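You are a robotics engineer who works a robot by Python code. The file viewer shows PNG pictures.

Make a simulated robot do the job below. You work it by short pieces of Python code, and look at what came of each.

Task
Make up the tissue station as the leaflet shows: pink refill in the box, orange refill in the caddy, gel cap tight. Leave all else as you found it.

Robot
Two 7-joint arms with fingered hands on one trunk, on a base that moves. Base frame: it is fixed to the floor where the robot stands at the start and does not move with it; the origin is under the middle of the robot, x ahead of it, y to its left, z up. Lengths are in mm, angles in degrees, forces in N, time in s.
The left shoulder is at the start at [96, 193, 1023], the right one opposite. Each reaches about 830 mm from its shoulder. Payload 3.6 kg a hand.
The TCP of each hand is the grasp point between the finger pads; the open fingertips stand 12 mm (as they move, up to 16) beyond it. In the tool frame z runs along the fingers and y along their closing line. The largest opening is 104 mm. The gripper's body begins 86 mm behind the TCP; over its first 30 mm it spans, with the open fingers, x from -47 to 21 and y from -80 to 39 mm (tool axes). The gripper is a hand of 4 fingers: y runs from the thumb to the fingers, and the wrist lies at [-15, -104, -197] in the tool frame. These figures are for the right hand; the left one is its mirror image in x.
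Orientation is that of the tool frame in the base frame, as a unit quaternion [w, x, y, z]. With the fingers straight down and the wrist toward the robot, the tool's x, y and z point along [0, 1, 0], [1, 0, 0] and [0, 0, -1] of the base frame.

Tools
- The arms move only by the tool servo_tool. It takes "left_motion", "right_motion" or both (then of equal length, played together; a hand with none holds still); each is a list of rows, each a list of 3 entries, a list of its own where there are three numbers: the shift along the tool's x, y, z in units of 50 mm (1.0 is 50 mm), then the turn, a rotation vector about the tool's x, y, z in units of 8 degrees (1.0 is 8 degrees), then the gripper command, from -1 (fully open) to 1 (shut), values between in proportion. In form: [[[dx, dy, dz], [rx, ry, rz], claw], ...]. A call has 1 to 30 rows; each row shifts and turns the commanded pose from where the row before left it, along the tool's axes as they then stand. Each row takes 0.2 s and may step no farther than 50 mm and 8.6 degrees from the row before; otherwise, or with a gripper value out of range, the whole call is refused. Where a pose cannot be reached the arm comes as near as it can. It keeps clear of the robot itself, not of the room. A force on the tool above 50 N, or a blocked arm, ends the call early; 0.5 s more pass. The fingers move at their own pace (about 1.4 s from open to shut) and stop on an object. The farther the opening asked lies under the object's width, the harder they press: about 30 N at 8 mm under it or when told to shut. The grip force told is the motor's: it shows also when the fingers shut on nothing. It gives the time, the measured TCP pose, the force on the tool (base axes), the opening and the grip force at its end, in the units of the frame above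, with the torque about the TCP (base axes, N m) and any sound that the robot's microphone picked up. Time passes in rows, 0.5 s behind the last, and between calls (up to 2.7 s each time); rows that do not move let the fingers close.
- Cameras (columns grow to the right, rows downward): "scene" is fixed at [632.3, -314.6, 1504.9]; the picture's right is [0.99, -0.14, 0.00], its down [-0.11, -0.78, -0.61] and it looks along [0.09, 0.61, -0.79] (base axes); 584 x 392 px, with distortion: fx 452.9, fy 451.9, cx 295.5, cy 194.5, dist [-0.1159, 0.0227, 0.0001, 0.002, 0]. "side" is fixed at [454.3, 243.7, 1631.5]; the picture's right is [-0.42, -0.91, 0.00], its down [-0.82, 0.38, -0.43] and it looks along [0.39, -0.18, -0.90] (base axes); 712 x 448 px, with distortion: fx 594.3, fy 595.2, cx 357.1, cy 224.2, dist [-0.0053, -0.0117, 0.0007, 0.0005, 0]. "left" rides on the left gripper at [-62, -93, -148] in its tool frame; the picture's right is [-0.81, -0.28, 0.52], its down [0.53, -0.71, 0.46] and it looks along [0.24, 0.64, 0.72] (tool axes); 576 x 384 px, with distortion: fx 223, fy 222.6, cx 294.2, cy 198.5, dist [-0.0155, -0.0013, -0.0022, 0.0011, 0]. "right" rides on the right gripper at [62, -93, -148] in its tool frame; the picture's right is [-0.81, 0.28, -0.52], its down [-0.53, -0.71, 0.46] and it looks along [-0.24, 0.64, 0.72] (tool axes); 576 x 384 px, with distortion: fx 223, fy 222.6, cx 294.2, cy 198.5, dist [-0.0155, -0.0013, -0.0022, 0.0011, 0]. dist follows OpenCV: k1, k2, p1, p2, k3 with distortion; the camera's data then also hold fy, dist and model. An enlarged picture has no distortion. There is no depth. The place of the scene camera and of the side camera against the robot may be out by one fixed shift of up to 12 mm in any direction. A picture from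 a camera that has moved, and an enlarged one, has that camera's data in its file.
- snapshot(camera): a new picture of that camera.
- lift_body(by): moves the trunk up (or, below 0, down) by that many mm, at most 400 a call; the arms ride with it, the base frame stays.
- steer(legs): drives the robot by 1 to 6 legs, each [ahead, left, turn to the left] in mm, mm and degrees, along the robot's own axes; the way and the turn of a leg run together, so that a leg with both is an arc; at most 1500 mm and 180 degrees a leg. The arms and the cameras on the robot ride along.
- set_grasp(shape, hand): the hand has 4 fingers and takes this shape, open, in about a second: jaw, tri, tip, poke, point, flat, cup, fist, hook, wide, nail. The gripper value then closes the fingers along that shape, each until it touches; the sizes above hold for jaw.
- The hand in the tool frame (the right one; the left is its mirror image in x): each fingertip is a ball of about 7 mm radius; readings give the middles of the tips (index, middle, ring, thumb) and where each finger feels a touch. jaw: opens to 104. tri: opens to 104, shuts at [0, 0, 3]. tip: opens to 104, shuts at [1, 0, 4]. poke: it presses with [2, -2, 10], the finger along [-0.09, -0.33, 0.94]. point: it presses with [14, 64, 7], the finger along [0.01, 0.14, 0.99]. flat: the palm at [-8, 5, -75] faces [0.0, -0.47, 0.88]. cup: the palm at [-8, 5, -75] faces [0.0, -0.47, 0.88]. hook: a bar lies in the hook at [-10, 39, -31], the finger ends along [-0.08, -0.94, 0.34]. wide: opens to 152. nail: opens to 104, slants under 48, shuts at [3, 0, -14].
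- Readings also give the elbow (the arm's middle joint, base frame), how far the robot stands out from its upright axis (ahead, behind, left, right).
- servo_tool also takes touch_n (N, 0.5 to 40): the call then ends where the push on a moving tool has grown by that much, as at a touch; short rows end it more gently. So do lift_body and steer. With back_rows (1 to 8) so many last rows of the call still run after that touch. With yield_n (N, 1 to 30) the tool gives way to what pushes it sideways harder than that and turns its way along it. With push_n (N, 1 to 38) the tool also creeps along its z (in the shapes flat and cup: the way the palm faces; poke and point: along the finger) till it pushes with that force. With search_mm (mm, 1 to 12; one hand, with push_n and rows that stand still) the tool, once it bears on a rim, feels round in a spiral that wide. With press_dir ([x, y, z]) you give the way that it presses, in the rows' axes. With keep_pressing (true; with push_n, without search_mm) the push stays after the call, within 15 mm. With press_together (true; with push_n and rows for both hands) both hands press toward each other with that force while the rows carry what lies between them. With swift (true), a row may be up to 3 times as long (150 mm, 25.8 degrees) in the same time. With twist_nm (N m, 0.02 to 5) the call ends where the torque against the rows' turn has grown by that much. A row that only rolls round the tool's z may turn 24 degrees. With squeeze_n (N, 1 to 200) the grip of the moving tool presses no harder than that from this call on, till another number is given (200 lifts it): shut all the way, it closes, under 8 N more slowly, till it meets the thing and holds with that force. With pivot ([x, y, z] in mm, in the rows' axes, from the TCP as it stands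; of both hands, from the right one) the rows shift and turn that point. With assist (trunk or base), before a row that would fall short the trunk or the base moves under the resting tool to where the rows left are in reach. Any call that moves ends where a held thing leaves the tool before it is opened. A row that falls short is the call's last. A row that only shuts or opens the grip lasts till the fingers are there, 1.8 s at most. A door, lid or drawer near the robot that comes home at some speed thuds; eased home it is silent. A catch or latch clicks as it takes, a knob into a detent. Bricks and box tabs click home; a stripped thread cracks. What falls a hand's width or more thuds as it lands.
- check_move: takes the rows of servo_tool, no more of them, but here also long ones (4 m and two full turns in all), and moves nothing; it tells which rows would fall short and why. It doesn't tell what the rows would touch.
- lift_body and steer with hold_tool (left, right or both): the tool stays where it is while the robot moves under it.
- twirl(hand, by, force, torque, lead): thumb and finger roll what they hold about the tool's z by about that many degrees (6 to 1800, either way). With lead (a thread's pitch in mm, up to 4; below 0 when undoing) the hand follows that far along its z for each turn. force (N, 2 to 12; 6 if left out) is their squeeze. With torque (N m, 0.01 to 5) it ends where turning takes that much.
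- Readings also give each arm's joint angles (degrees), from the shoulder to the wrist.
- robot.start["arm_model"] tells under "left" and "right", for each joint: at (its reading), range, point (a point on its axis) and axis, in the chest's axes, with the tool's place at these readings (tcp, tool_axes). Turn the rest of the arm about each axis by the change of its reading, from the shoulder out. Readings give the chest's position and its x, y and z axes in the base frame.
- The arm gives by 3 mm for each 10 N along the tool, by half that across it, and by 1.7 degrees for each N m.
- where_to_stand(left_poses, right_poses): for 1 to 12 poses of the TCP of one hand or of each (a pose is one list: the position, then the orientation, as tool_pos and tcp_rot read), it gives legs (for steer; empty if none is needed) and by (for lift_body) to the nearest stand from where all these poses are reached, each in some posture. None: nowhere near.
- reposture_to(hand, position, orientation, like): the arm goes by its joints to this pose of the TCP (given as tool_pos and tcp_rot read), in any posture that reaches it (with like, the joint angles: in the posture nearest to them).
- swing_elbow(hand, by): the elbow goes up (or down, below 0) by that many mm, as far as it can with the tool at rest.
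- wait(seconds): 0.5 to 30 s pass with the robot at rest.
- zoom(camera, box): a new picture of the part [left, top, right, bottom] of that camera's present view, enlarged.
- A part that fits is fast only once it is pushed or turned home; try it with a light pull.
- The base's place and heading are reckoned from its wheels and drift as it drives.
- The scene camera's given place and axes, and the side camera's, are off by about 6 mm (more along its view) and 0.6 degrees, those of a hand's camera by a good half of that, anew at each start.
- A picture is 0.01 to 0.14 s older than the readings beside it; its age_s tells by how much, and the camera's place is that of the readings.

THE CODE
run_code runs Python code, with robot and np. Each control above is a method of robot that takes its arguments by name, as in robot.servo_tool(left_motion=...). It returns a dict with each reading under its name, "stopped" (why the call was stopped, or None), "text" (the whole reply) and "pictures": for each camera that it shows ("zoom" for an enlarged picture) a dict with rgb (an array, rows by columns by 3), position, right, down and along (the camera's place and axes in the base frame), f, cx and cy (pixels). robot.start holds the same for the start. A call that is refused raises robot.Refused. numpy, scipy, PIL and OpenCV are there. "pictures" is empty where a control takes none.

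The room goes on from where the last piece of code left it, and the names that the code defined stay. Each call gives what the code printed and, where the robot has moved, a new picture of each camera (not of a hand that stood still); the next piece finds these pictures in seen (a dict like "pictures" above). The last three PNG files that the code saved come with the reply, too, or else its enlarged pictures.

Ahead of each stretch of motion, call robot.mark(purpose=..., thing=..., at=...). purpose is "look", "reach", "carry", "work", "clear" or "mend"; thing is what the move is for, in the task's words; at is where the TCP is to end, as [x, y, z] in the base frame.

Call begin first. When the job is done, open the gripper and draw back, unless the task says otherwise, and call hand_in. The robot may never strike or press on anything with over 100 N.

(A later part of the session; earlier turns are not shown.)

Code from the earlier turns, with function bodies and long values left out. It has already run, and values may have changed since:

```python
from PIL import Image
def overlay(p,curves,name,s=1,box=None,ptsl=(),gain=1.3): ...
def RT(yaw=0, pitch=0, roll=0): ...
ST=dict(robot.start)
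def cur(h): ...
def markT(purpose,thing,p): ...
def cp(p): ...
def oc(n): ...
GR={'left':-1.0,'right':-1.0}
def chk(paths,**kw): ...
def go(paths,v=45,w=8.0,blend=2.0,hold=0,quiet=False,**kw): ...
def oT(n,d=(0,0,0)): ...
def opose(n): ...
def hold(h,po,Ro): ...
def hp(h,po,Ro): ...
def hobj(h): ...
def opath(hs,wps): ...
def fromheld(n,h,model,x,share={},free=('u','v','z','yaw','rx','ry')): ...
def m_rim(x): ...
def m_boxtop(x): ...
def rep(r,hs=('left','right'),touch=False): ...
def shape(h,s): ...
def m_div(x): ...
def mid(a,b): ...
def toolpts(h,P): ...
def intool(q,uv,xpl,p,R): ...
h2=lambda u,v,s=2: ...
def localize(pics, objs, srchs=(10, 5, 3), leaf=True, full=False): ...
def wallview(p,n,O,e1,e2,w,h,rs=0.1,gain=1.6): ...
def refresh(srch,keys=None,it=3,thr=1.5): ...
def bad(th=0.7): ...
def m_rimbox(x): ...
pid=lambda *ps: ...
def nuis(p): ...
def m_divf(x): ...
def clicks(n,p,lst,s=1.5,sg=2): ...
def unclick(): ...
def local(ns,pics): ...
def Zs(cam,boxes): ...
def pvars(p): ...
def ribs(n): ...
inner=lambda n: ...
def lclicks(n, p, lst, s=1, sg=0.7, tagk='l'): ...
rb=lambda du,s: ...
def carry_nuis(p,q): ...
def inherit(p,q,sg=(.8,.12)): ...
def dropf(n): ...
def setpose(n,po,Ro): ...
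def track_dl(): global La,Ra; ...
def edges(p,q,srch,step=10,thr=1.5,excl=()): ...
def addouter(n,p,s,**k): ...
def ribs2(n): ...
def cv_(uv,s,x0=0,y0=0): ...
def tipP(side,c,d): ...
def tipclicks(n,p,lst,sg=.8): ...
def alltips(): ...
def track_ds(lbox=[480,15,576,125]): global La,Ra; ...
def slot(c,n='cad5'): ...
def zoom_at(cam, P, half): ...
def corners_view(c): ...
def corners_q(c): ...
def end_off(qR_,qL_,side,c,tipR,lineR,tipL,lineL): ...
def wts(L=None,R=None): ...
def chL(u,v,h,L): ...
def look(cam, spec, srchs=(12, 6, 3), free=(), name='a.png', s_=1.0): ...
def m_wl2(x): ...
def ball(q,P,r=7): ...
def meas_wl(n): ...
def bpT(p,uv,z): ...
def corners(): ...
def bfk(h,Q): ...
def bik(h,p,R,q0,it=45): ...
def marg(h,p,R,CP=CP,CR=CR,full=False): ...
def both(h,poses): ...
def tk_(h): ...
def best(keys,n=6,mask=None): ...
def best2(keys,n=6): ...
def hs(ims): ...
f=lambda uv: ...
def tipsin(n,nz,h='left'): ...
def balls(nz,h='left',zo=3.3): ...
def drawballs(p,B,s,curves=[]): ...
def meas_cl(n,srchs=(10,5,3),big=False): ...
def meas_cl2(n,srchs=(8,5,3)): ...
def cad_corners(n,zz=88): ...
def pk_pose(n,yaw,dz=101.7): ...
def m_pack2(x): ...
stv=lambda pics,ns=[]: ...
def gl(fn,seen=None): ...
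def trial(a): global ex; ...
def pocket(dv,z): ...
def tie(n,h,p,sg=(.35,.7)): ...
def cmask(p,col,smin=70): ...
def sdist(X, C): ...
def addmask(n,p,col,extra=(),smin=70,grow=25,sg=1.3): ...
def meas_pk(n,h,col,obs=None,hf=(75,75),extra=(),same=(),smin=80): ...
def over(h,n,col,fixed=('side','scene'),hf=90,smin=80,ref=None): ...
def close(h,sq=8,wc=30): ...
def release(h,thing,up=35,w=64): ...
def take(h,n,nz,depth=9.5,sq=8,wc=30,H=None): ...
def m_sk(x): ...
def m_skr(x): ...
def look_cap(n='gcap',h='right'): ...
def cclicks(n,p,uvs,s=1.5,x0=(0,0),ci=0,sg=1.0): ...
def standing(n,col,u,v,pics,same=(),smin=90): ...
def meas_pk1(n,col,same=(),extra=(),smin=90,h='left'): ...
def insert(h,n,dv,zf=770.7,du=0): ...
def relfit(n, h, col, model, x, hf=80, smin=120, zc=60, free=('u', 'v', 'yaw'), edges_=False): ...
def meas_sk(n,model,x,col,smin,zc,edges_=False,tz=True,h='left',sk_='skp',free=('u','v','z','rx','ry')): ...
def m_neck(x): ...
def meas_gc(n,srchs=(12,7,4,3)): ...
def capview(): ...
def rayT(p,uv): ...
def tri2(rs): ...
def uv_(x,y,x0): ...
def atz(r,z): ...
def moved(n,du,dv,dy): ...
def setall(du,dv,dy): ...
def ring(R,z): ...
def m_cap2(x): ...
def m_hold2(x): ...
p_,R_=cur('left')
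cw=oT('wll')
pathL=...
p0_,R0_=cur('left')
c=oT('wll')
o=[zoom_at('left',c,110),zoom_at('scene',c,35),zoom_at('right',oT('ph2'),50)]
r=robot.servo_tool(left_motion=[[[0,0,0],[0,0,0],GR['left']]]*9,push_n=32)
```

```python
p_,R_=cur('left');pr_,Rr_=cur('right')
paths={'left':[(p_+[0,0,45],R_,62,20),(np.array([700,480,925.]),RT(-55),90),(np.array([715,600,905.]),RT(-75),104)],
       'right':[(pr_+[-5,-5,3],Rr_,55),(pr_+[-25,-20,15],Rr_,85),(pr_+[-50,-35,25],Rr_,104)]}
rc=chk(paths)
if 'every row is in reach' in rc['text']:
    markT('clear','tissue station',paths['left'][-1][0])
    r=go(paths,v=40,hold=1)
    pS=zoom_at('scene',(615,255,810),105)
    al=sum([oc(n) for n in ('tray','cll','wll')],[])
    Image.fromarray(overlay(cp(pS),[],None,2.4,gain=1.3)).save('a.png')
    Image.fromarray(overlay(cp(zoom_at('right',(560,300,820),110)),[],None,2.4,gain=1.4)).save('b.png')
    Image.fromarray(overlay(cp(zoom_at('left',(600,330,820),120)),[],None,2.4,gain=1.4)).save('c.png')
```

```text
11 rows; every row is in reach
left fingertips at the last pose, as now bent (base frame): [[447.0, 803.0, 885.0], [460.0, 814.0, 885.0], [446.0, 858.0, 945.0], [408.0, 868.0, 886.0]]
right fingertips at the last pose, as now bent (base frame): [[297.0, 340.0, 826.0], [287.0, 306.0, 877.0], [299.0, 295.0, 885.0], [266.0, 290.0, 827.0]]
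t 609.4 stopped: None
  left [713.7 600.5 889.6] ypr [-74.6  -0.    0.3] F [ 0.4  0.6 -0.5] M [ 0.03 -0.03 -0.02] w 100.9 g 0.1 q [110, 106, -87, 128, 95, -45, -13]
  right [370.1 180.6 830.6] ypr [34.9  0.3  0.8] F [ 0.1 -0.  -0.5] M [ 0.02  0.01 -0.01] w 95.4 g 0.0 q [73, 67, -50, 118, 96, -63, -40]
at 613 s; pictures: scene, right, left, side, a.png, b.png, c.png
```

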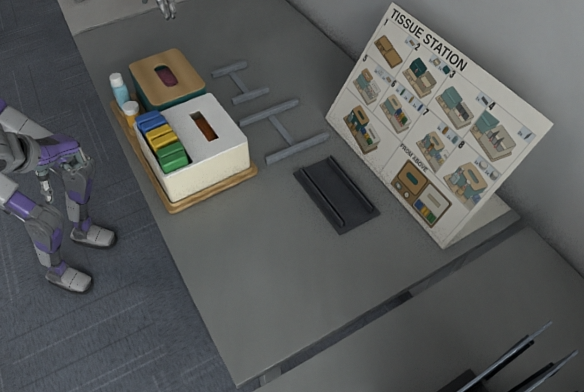

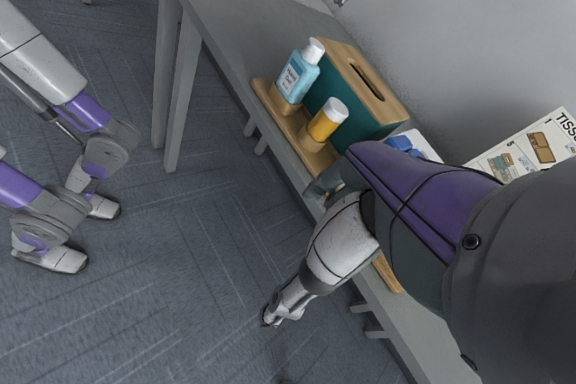

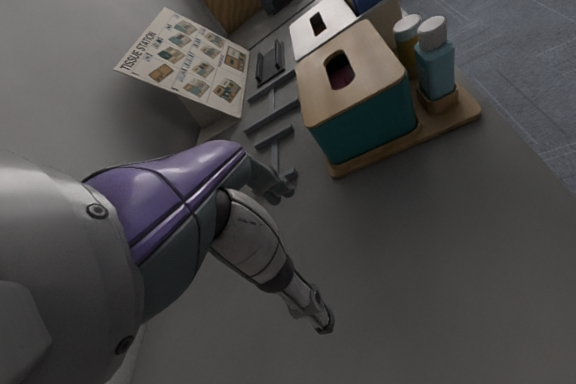

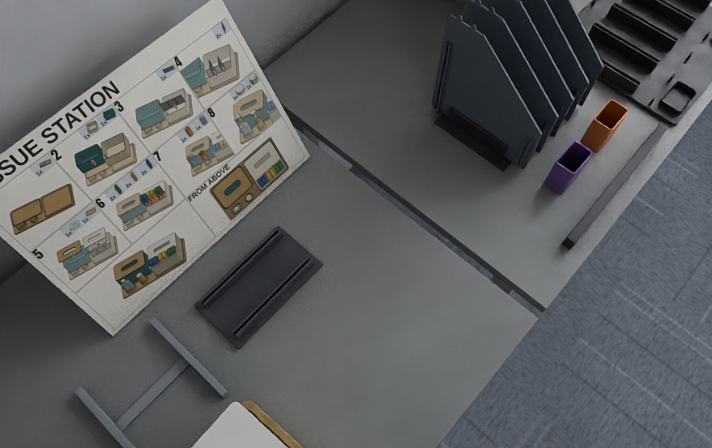

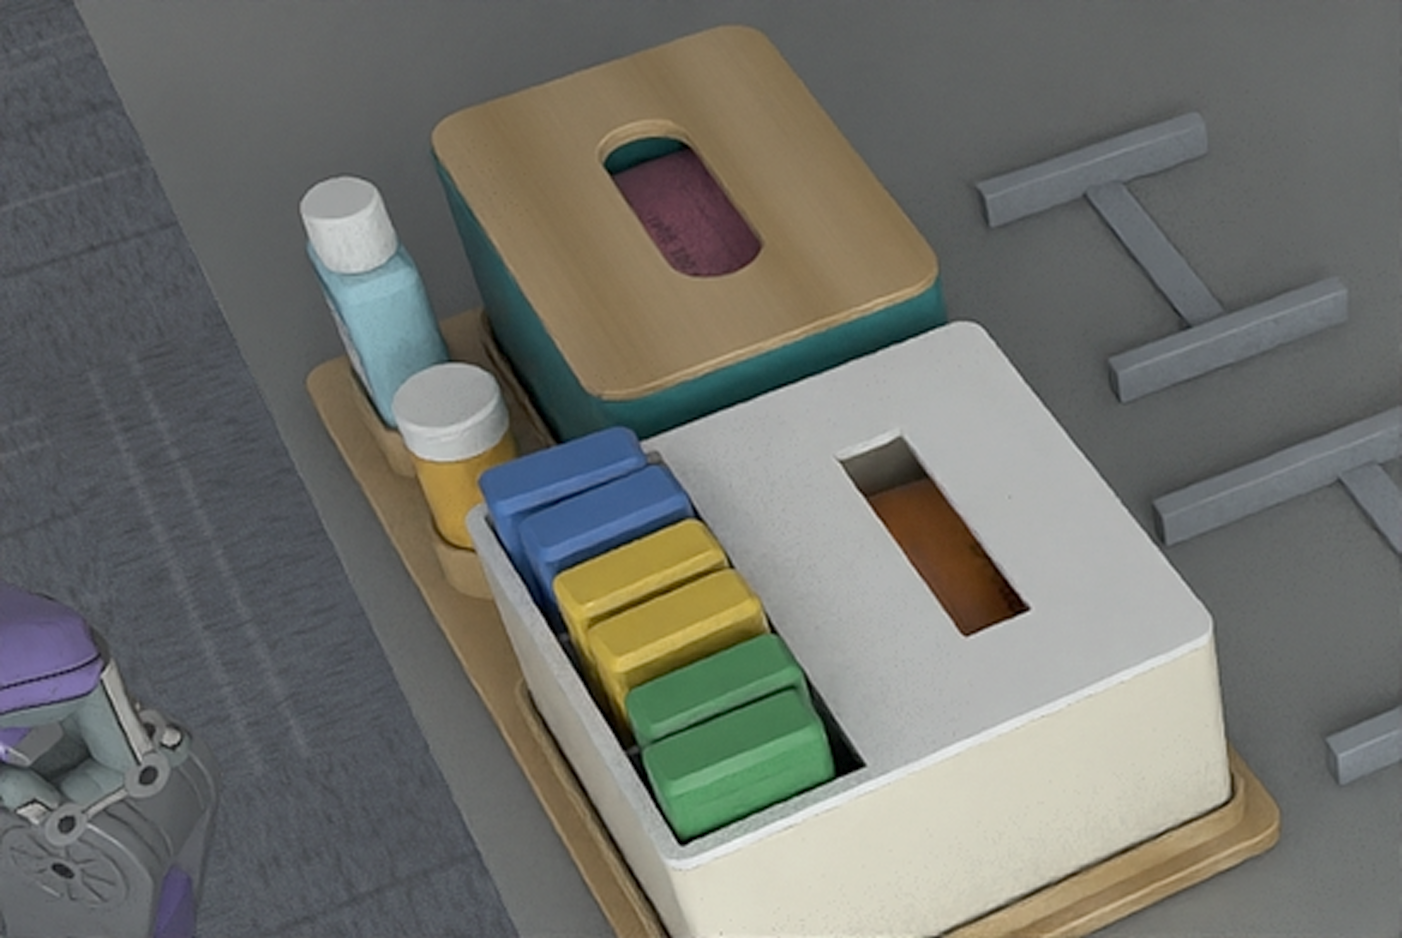

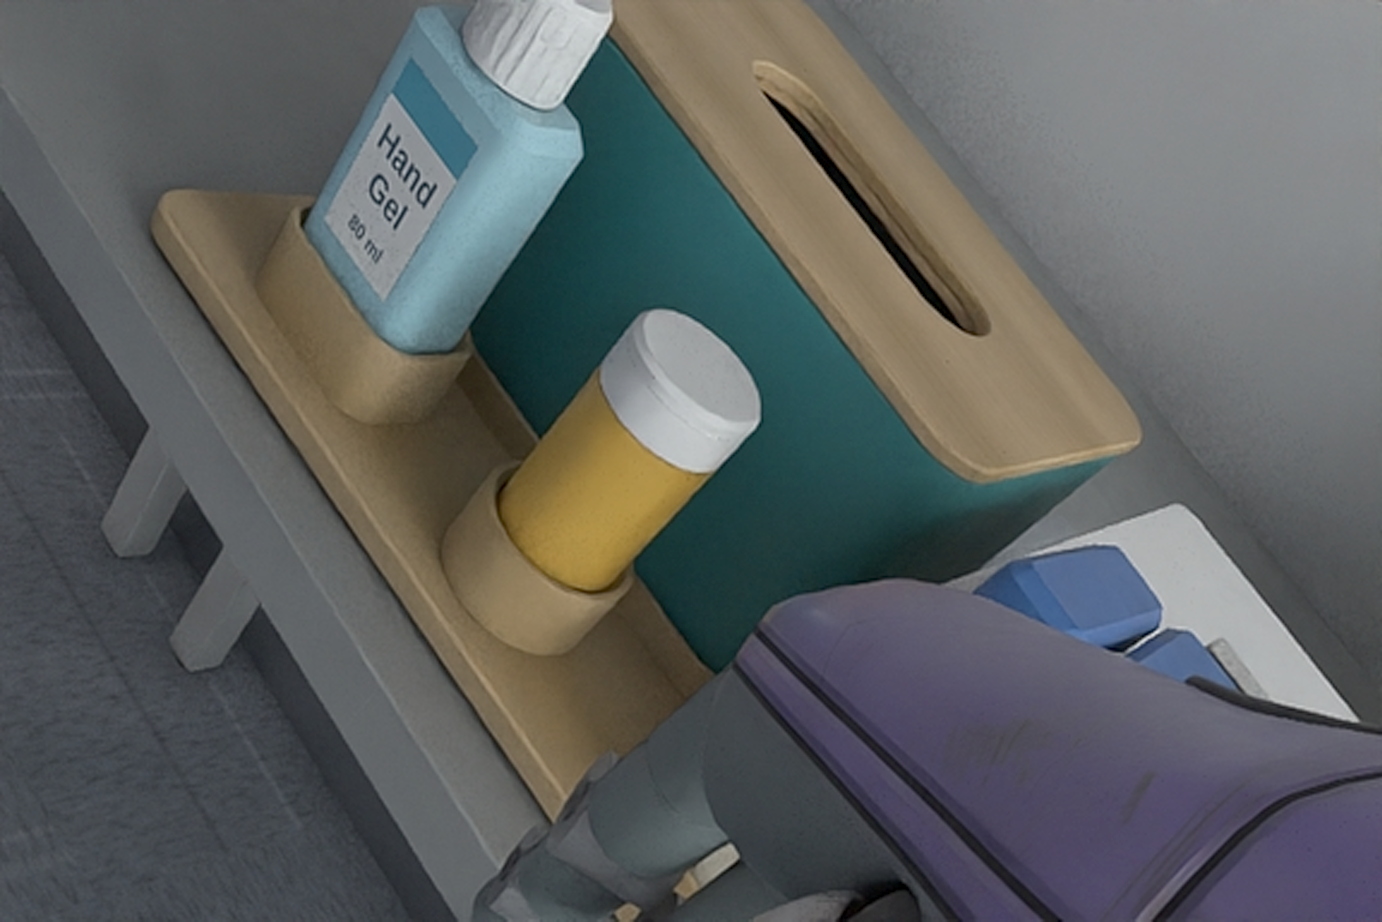

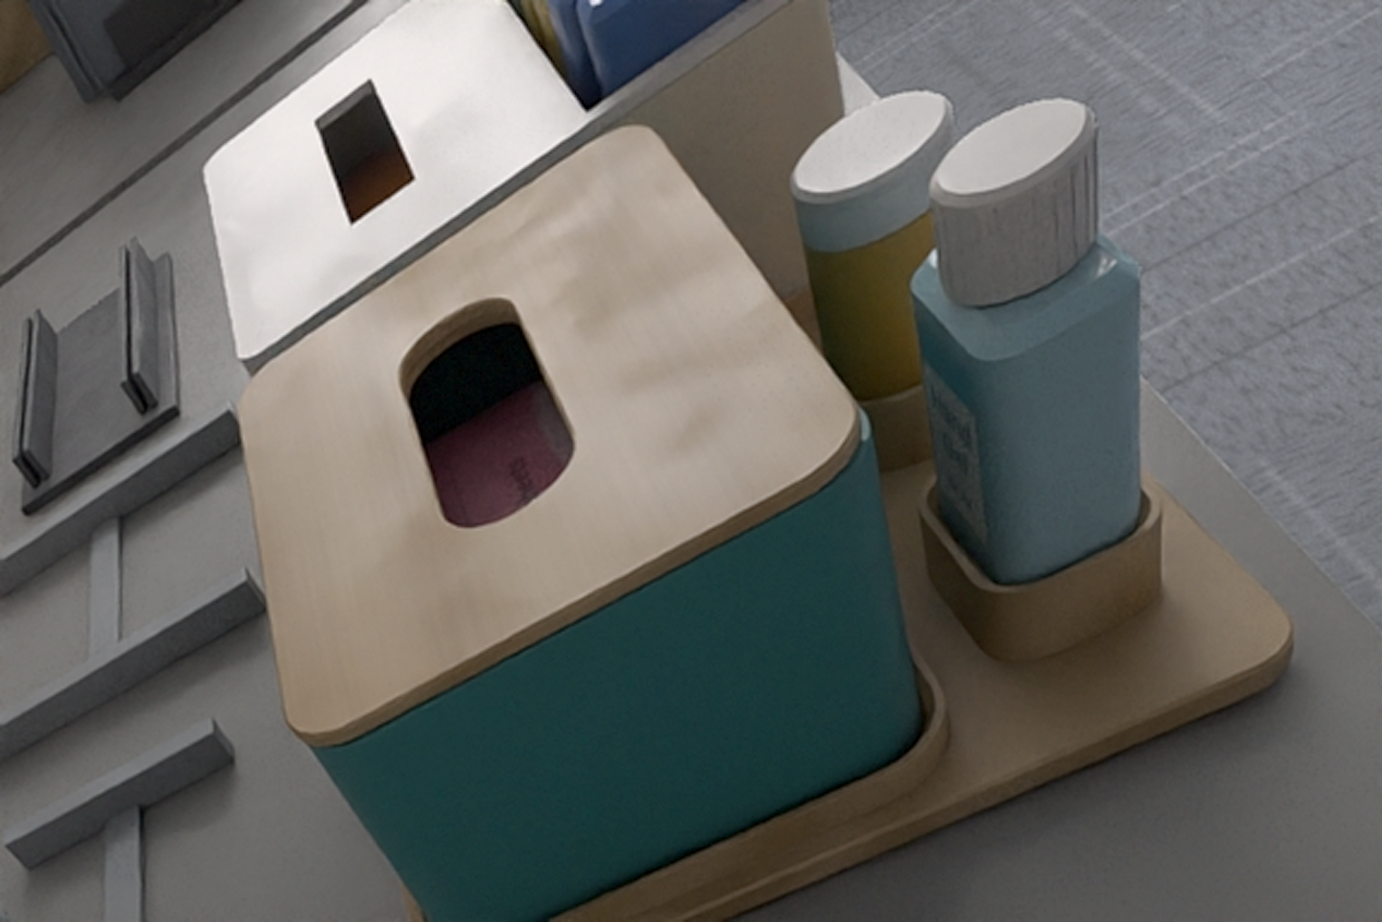

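```python
st=robot.start['pictures']
now={k:robot.snapshot(camera=k)['pictures'][k]['rgb'] for k in('scene','side')}
Image.fromarray(np.vstack([hs([st['scene']['rgb'],now['scene']]),hs([st['side']['rgb'],now['side']])[:,:1168]]) if False else np.vstack([np.pad(hs([st['scene']['rgb'],now['scene']]),((0,0),(0,256),(0,0))),hs([st['side']['rgb'],now['side']])])).save('a.png')
cg=oT('skg',(0,0,30))
ps=[zoom_at('scene',cg,34),zoom_at('left',cg,62),zoom_at('right',cg,66)]
al=oc('gelf')+oc('skg')
Image.fromarray(hs([overlay(cp(p),al,None,1.1,gain=1.4) for p in ps])).save('b.png')
```

```text
at 616 s; pictures: a.png, b.png
```

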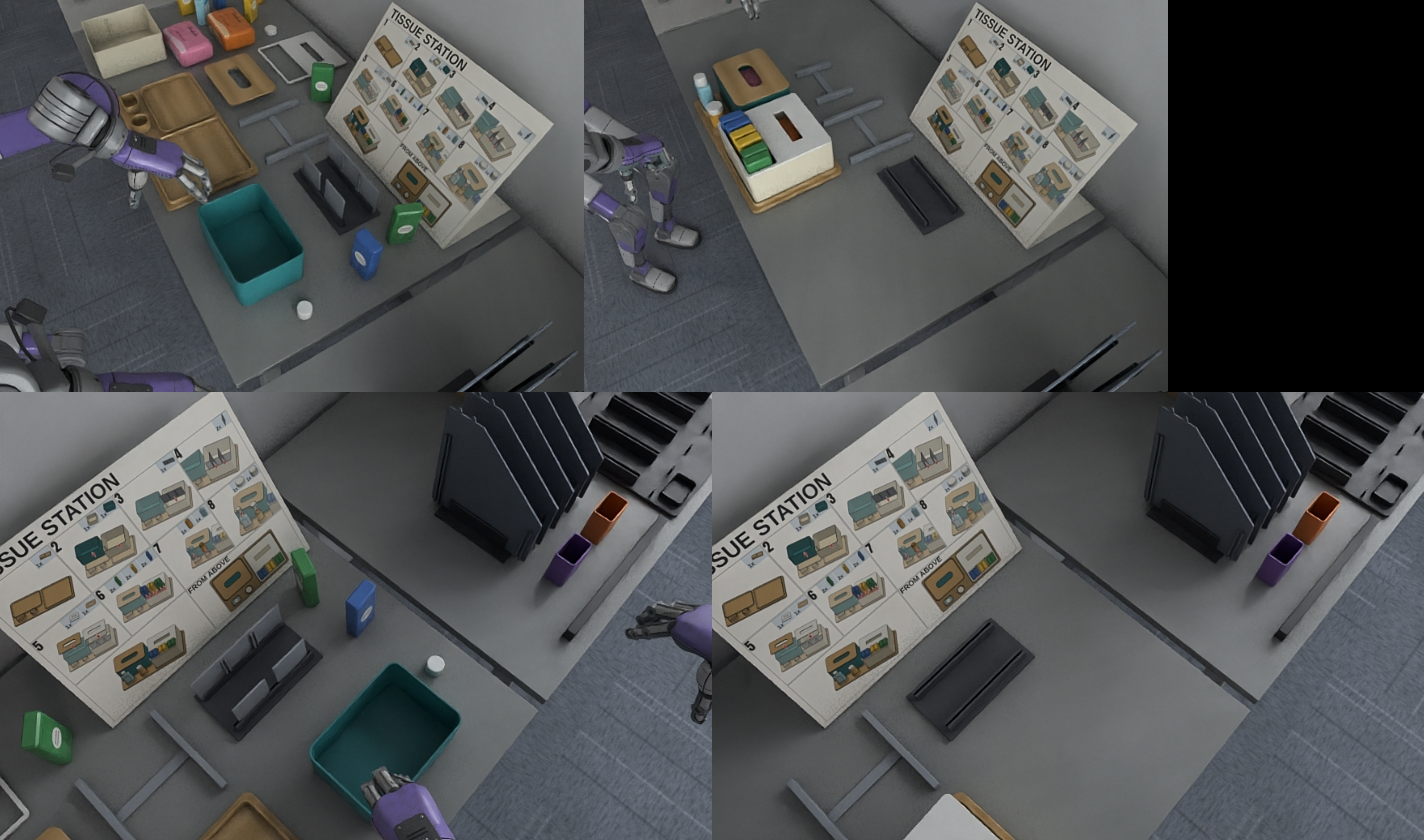

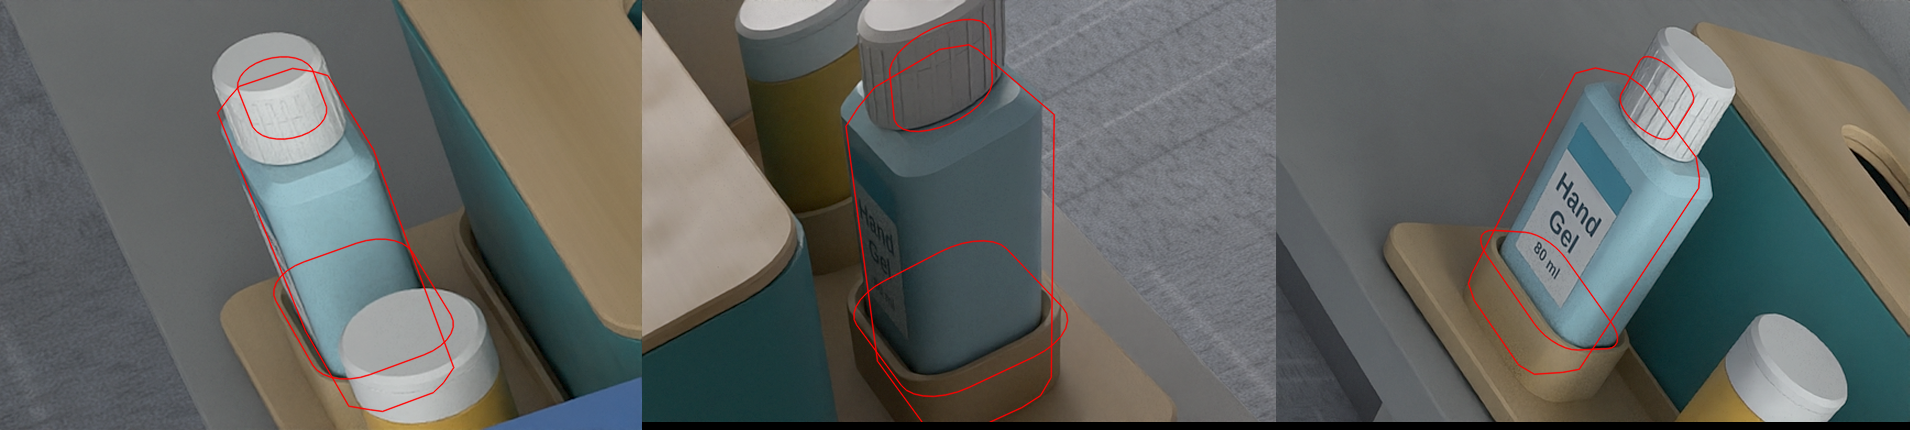

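Request:
hand_in()

```text
Handed in.
```

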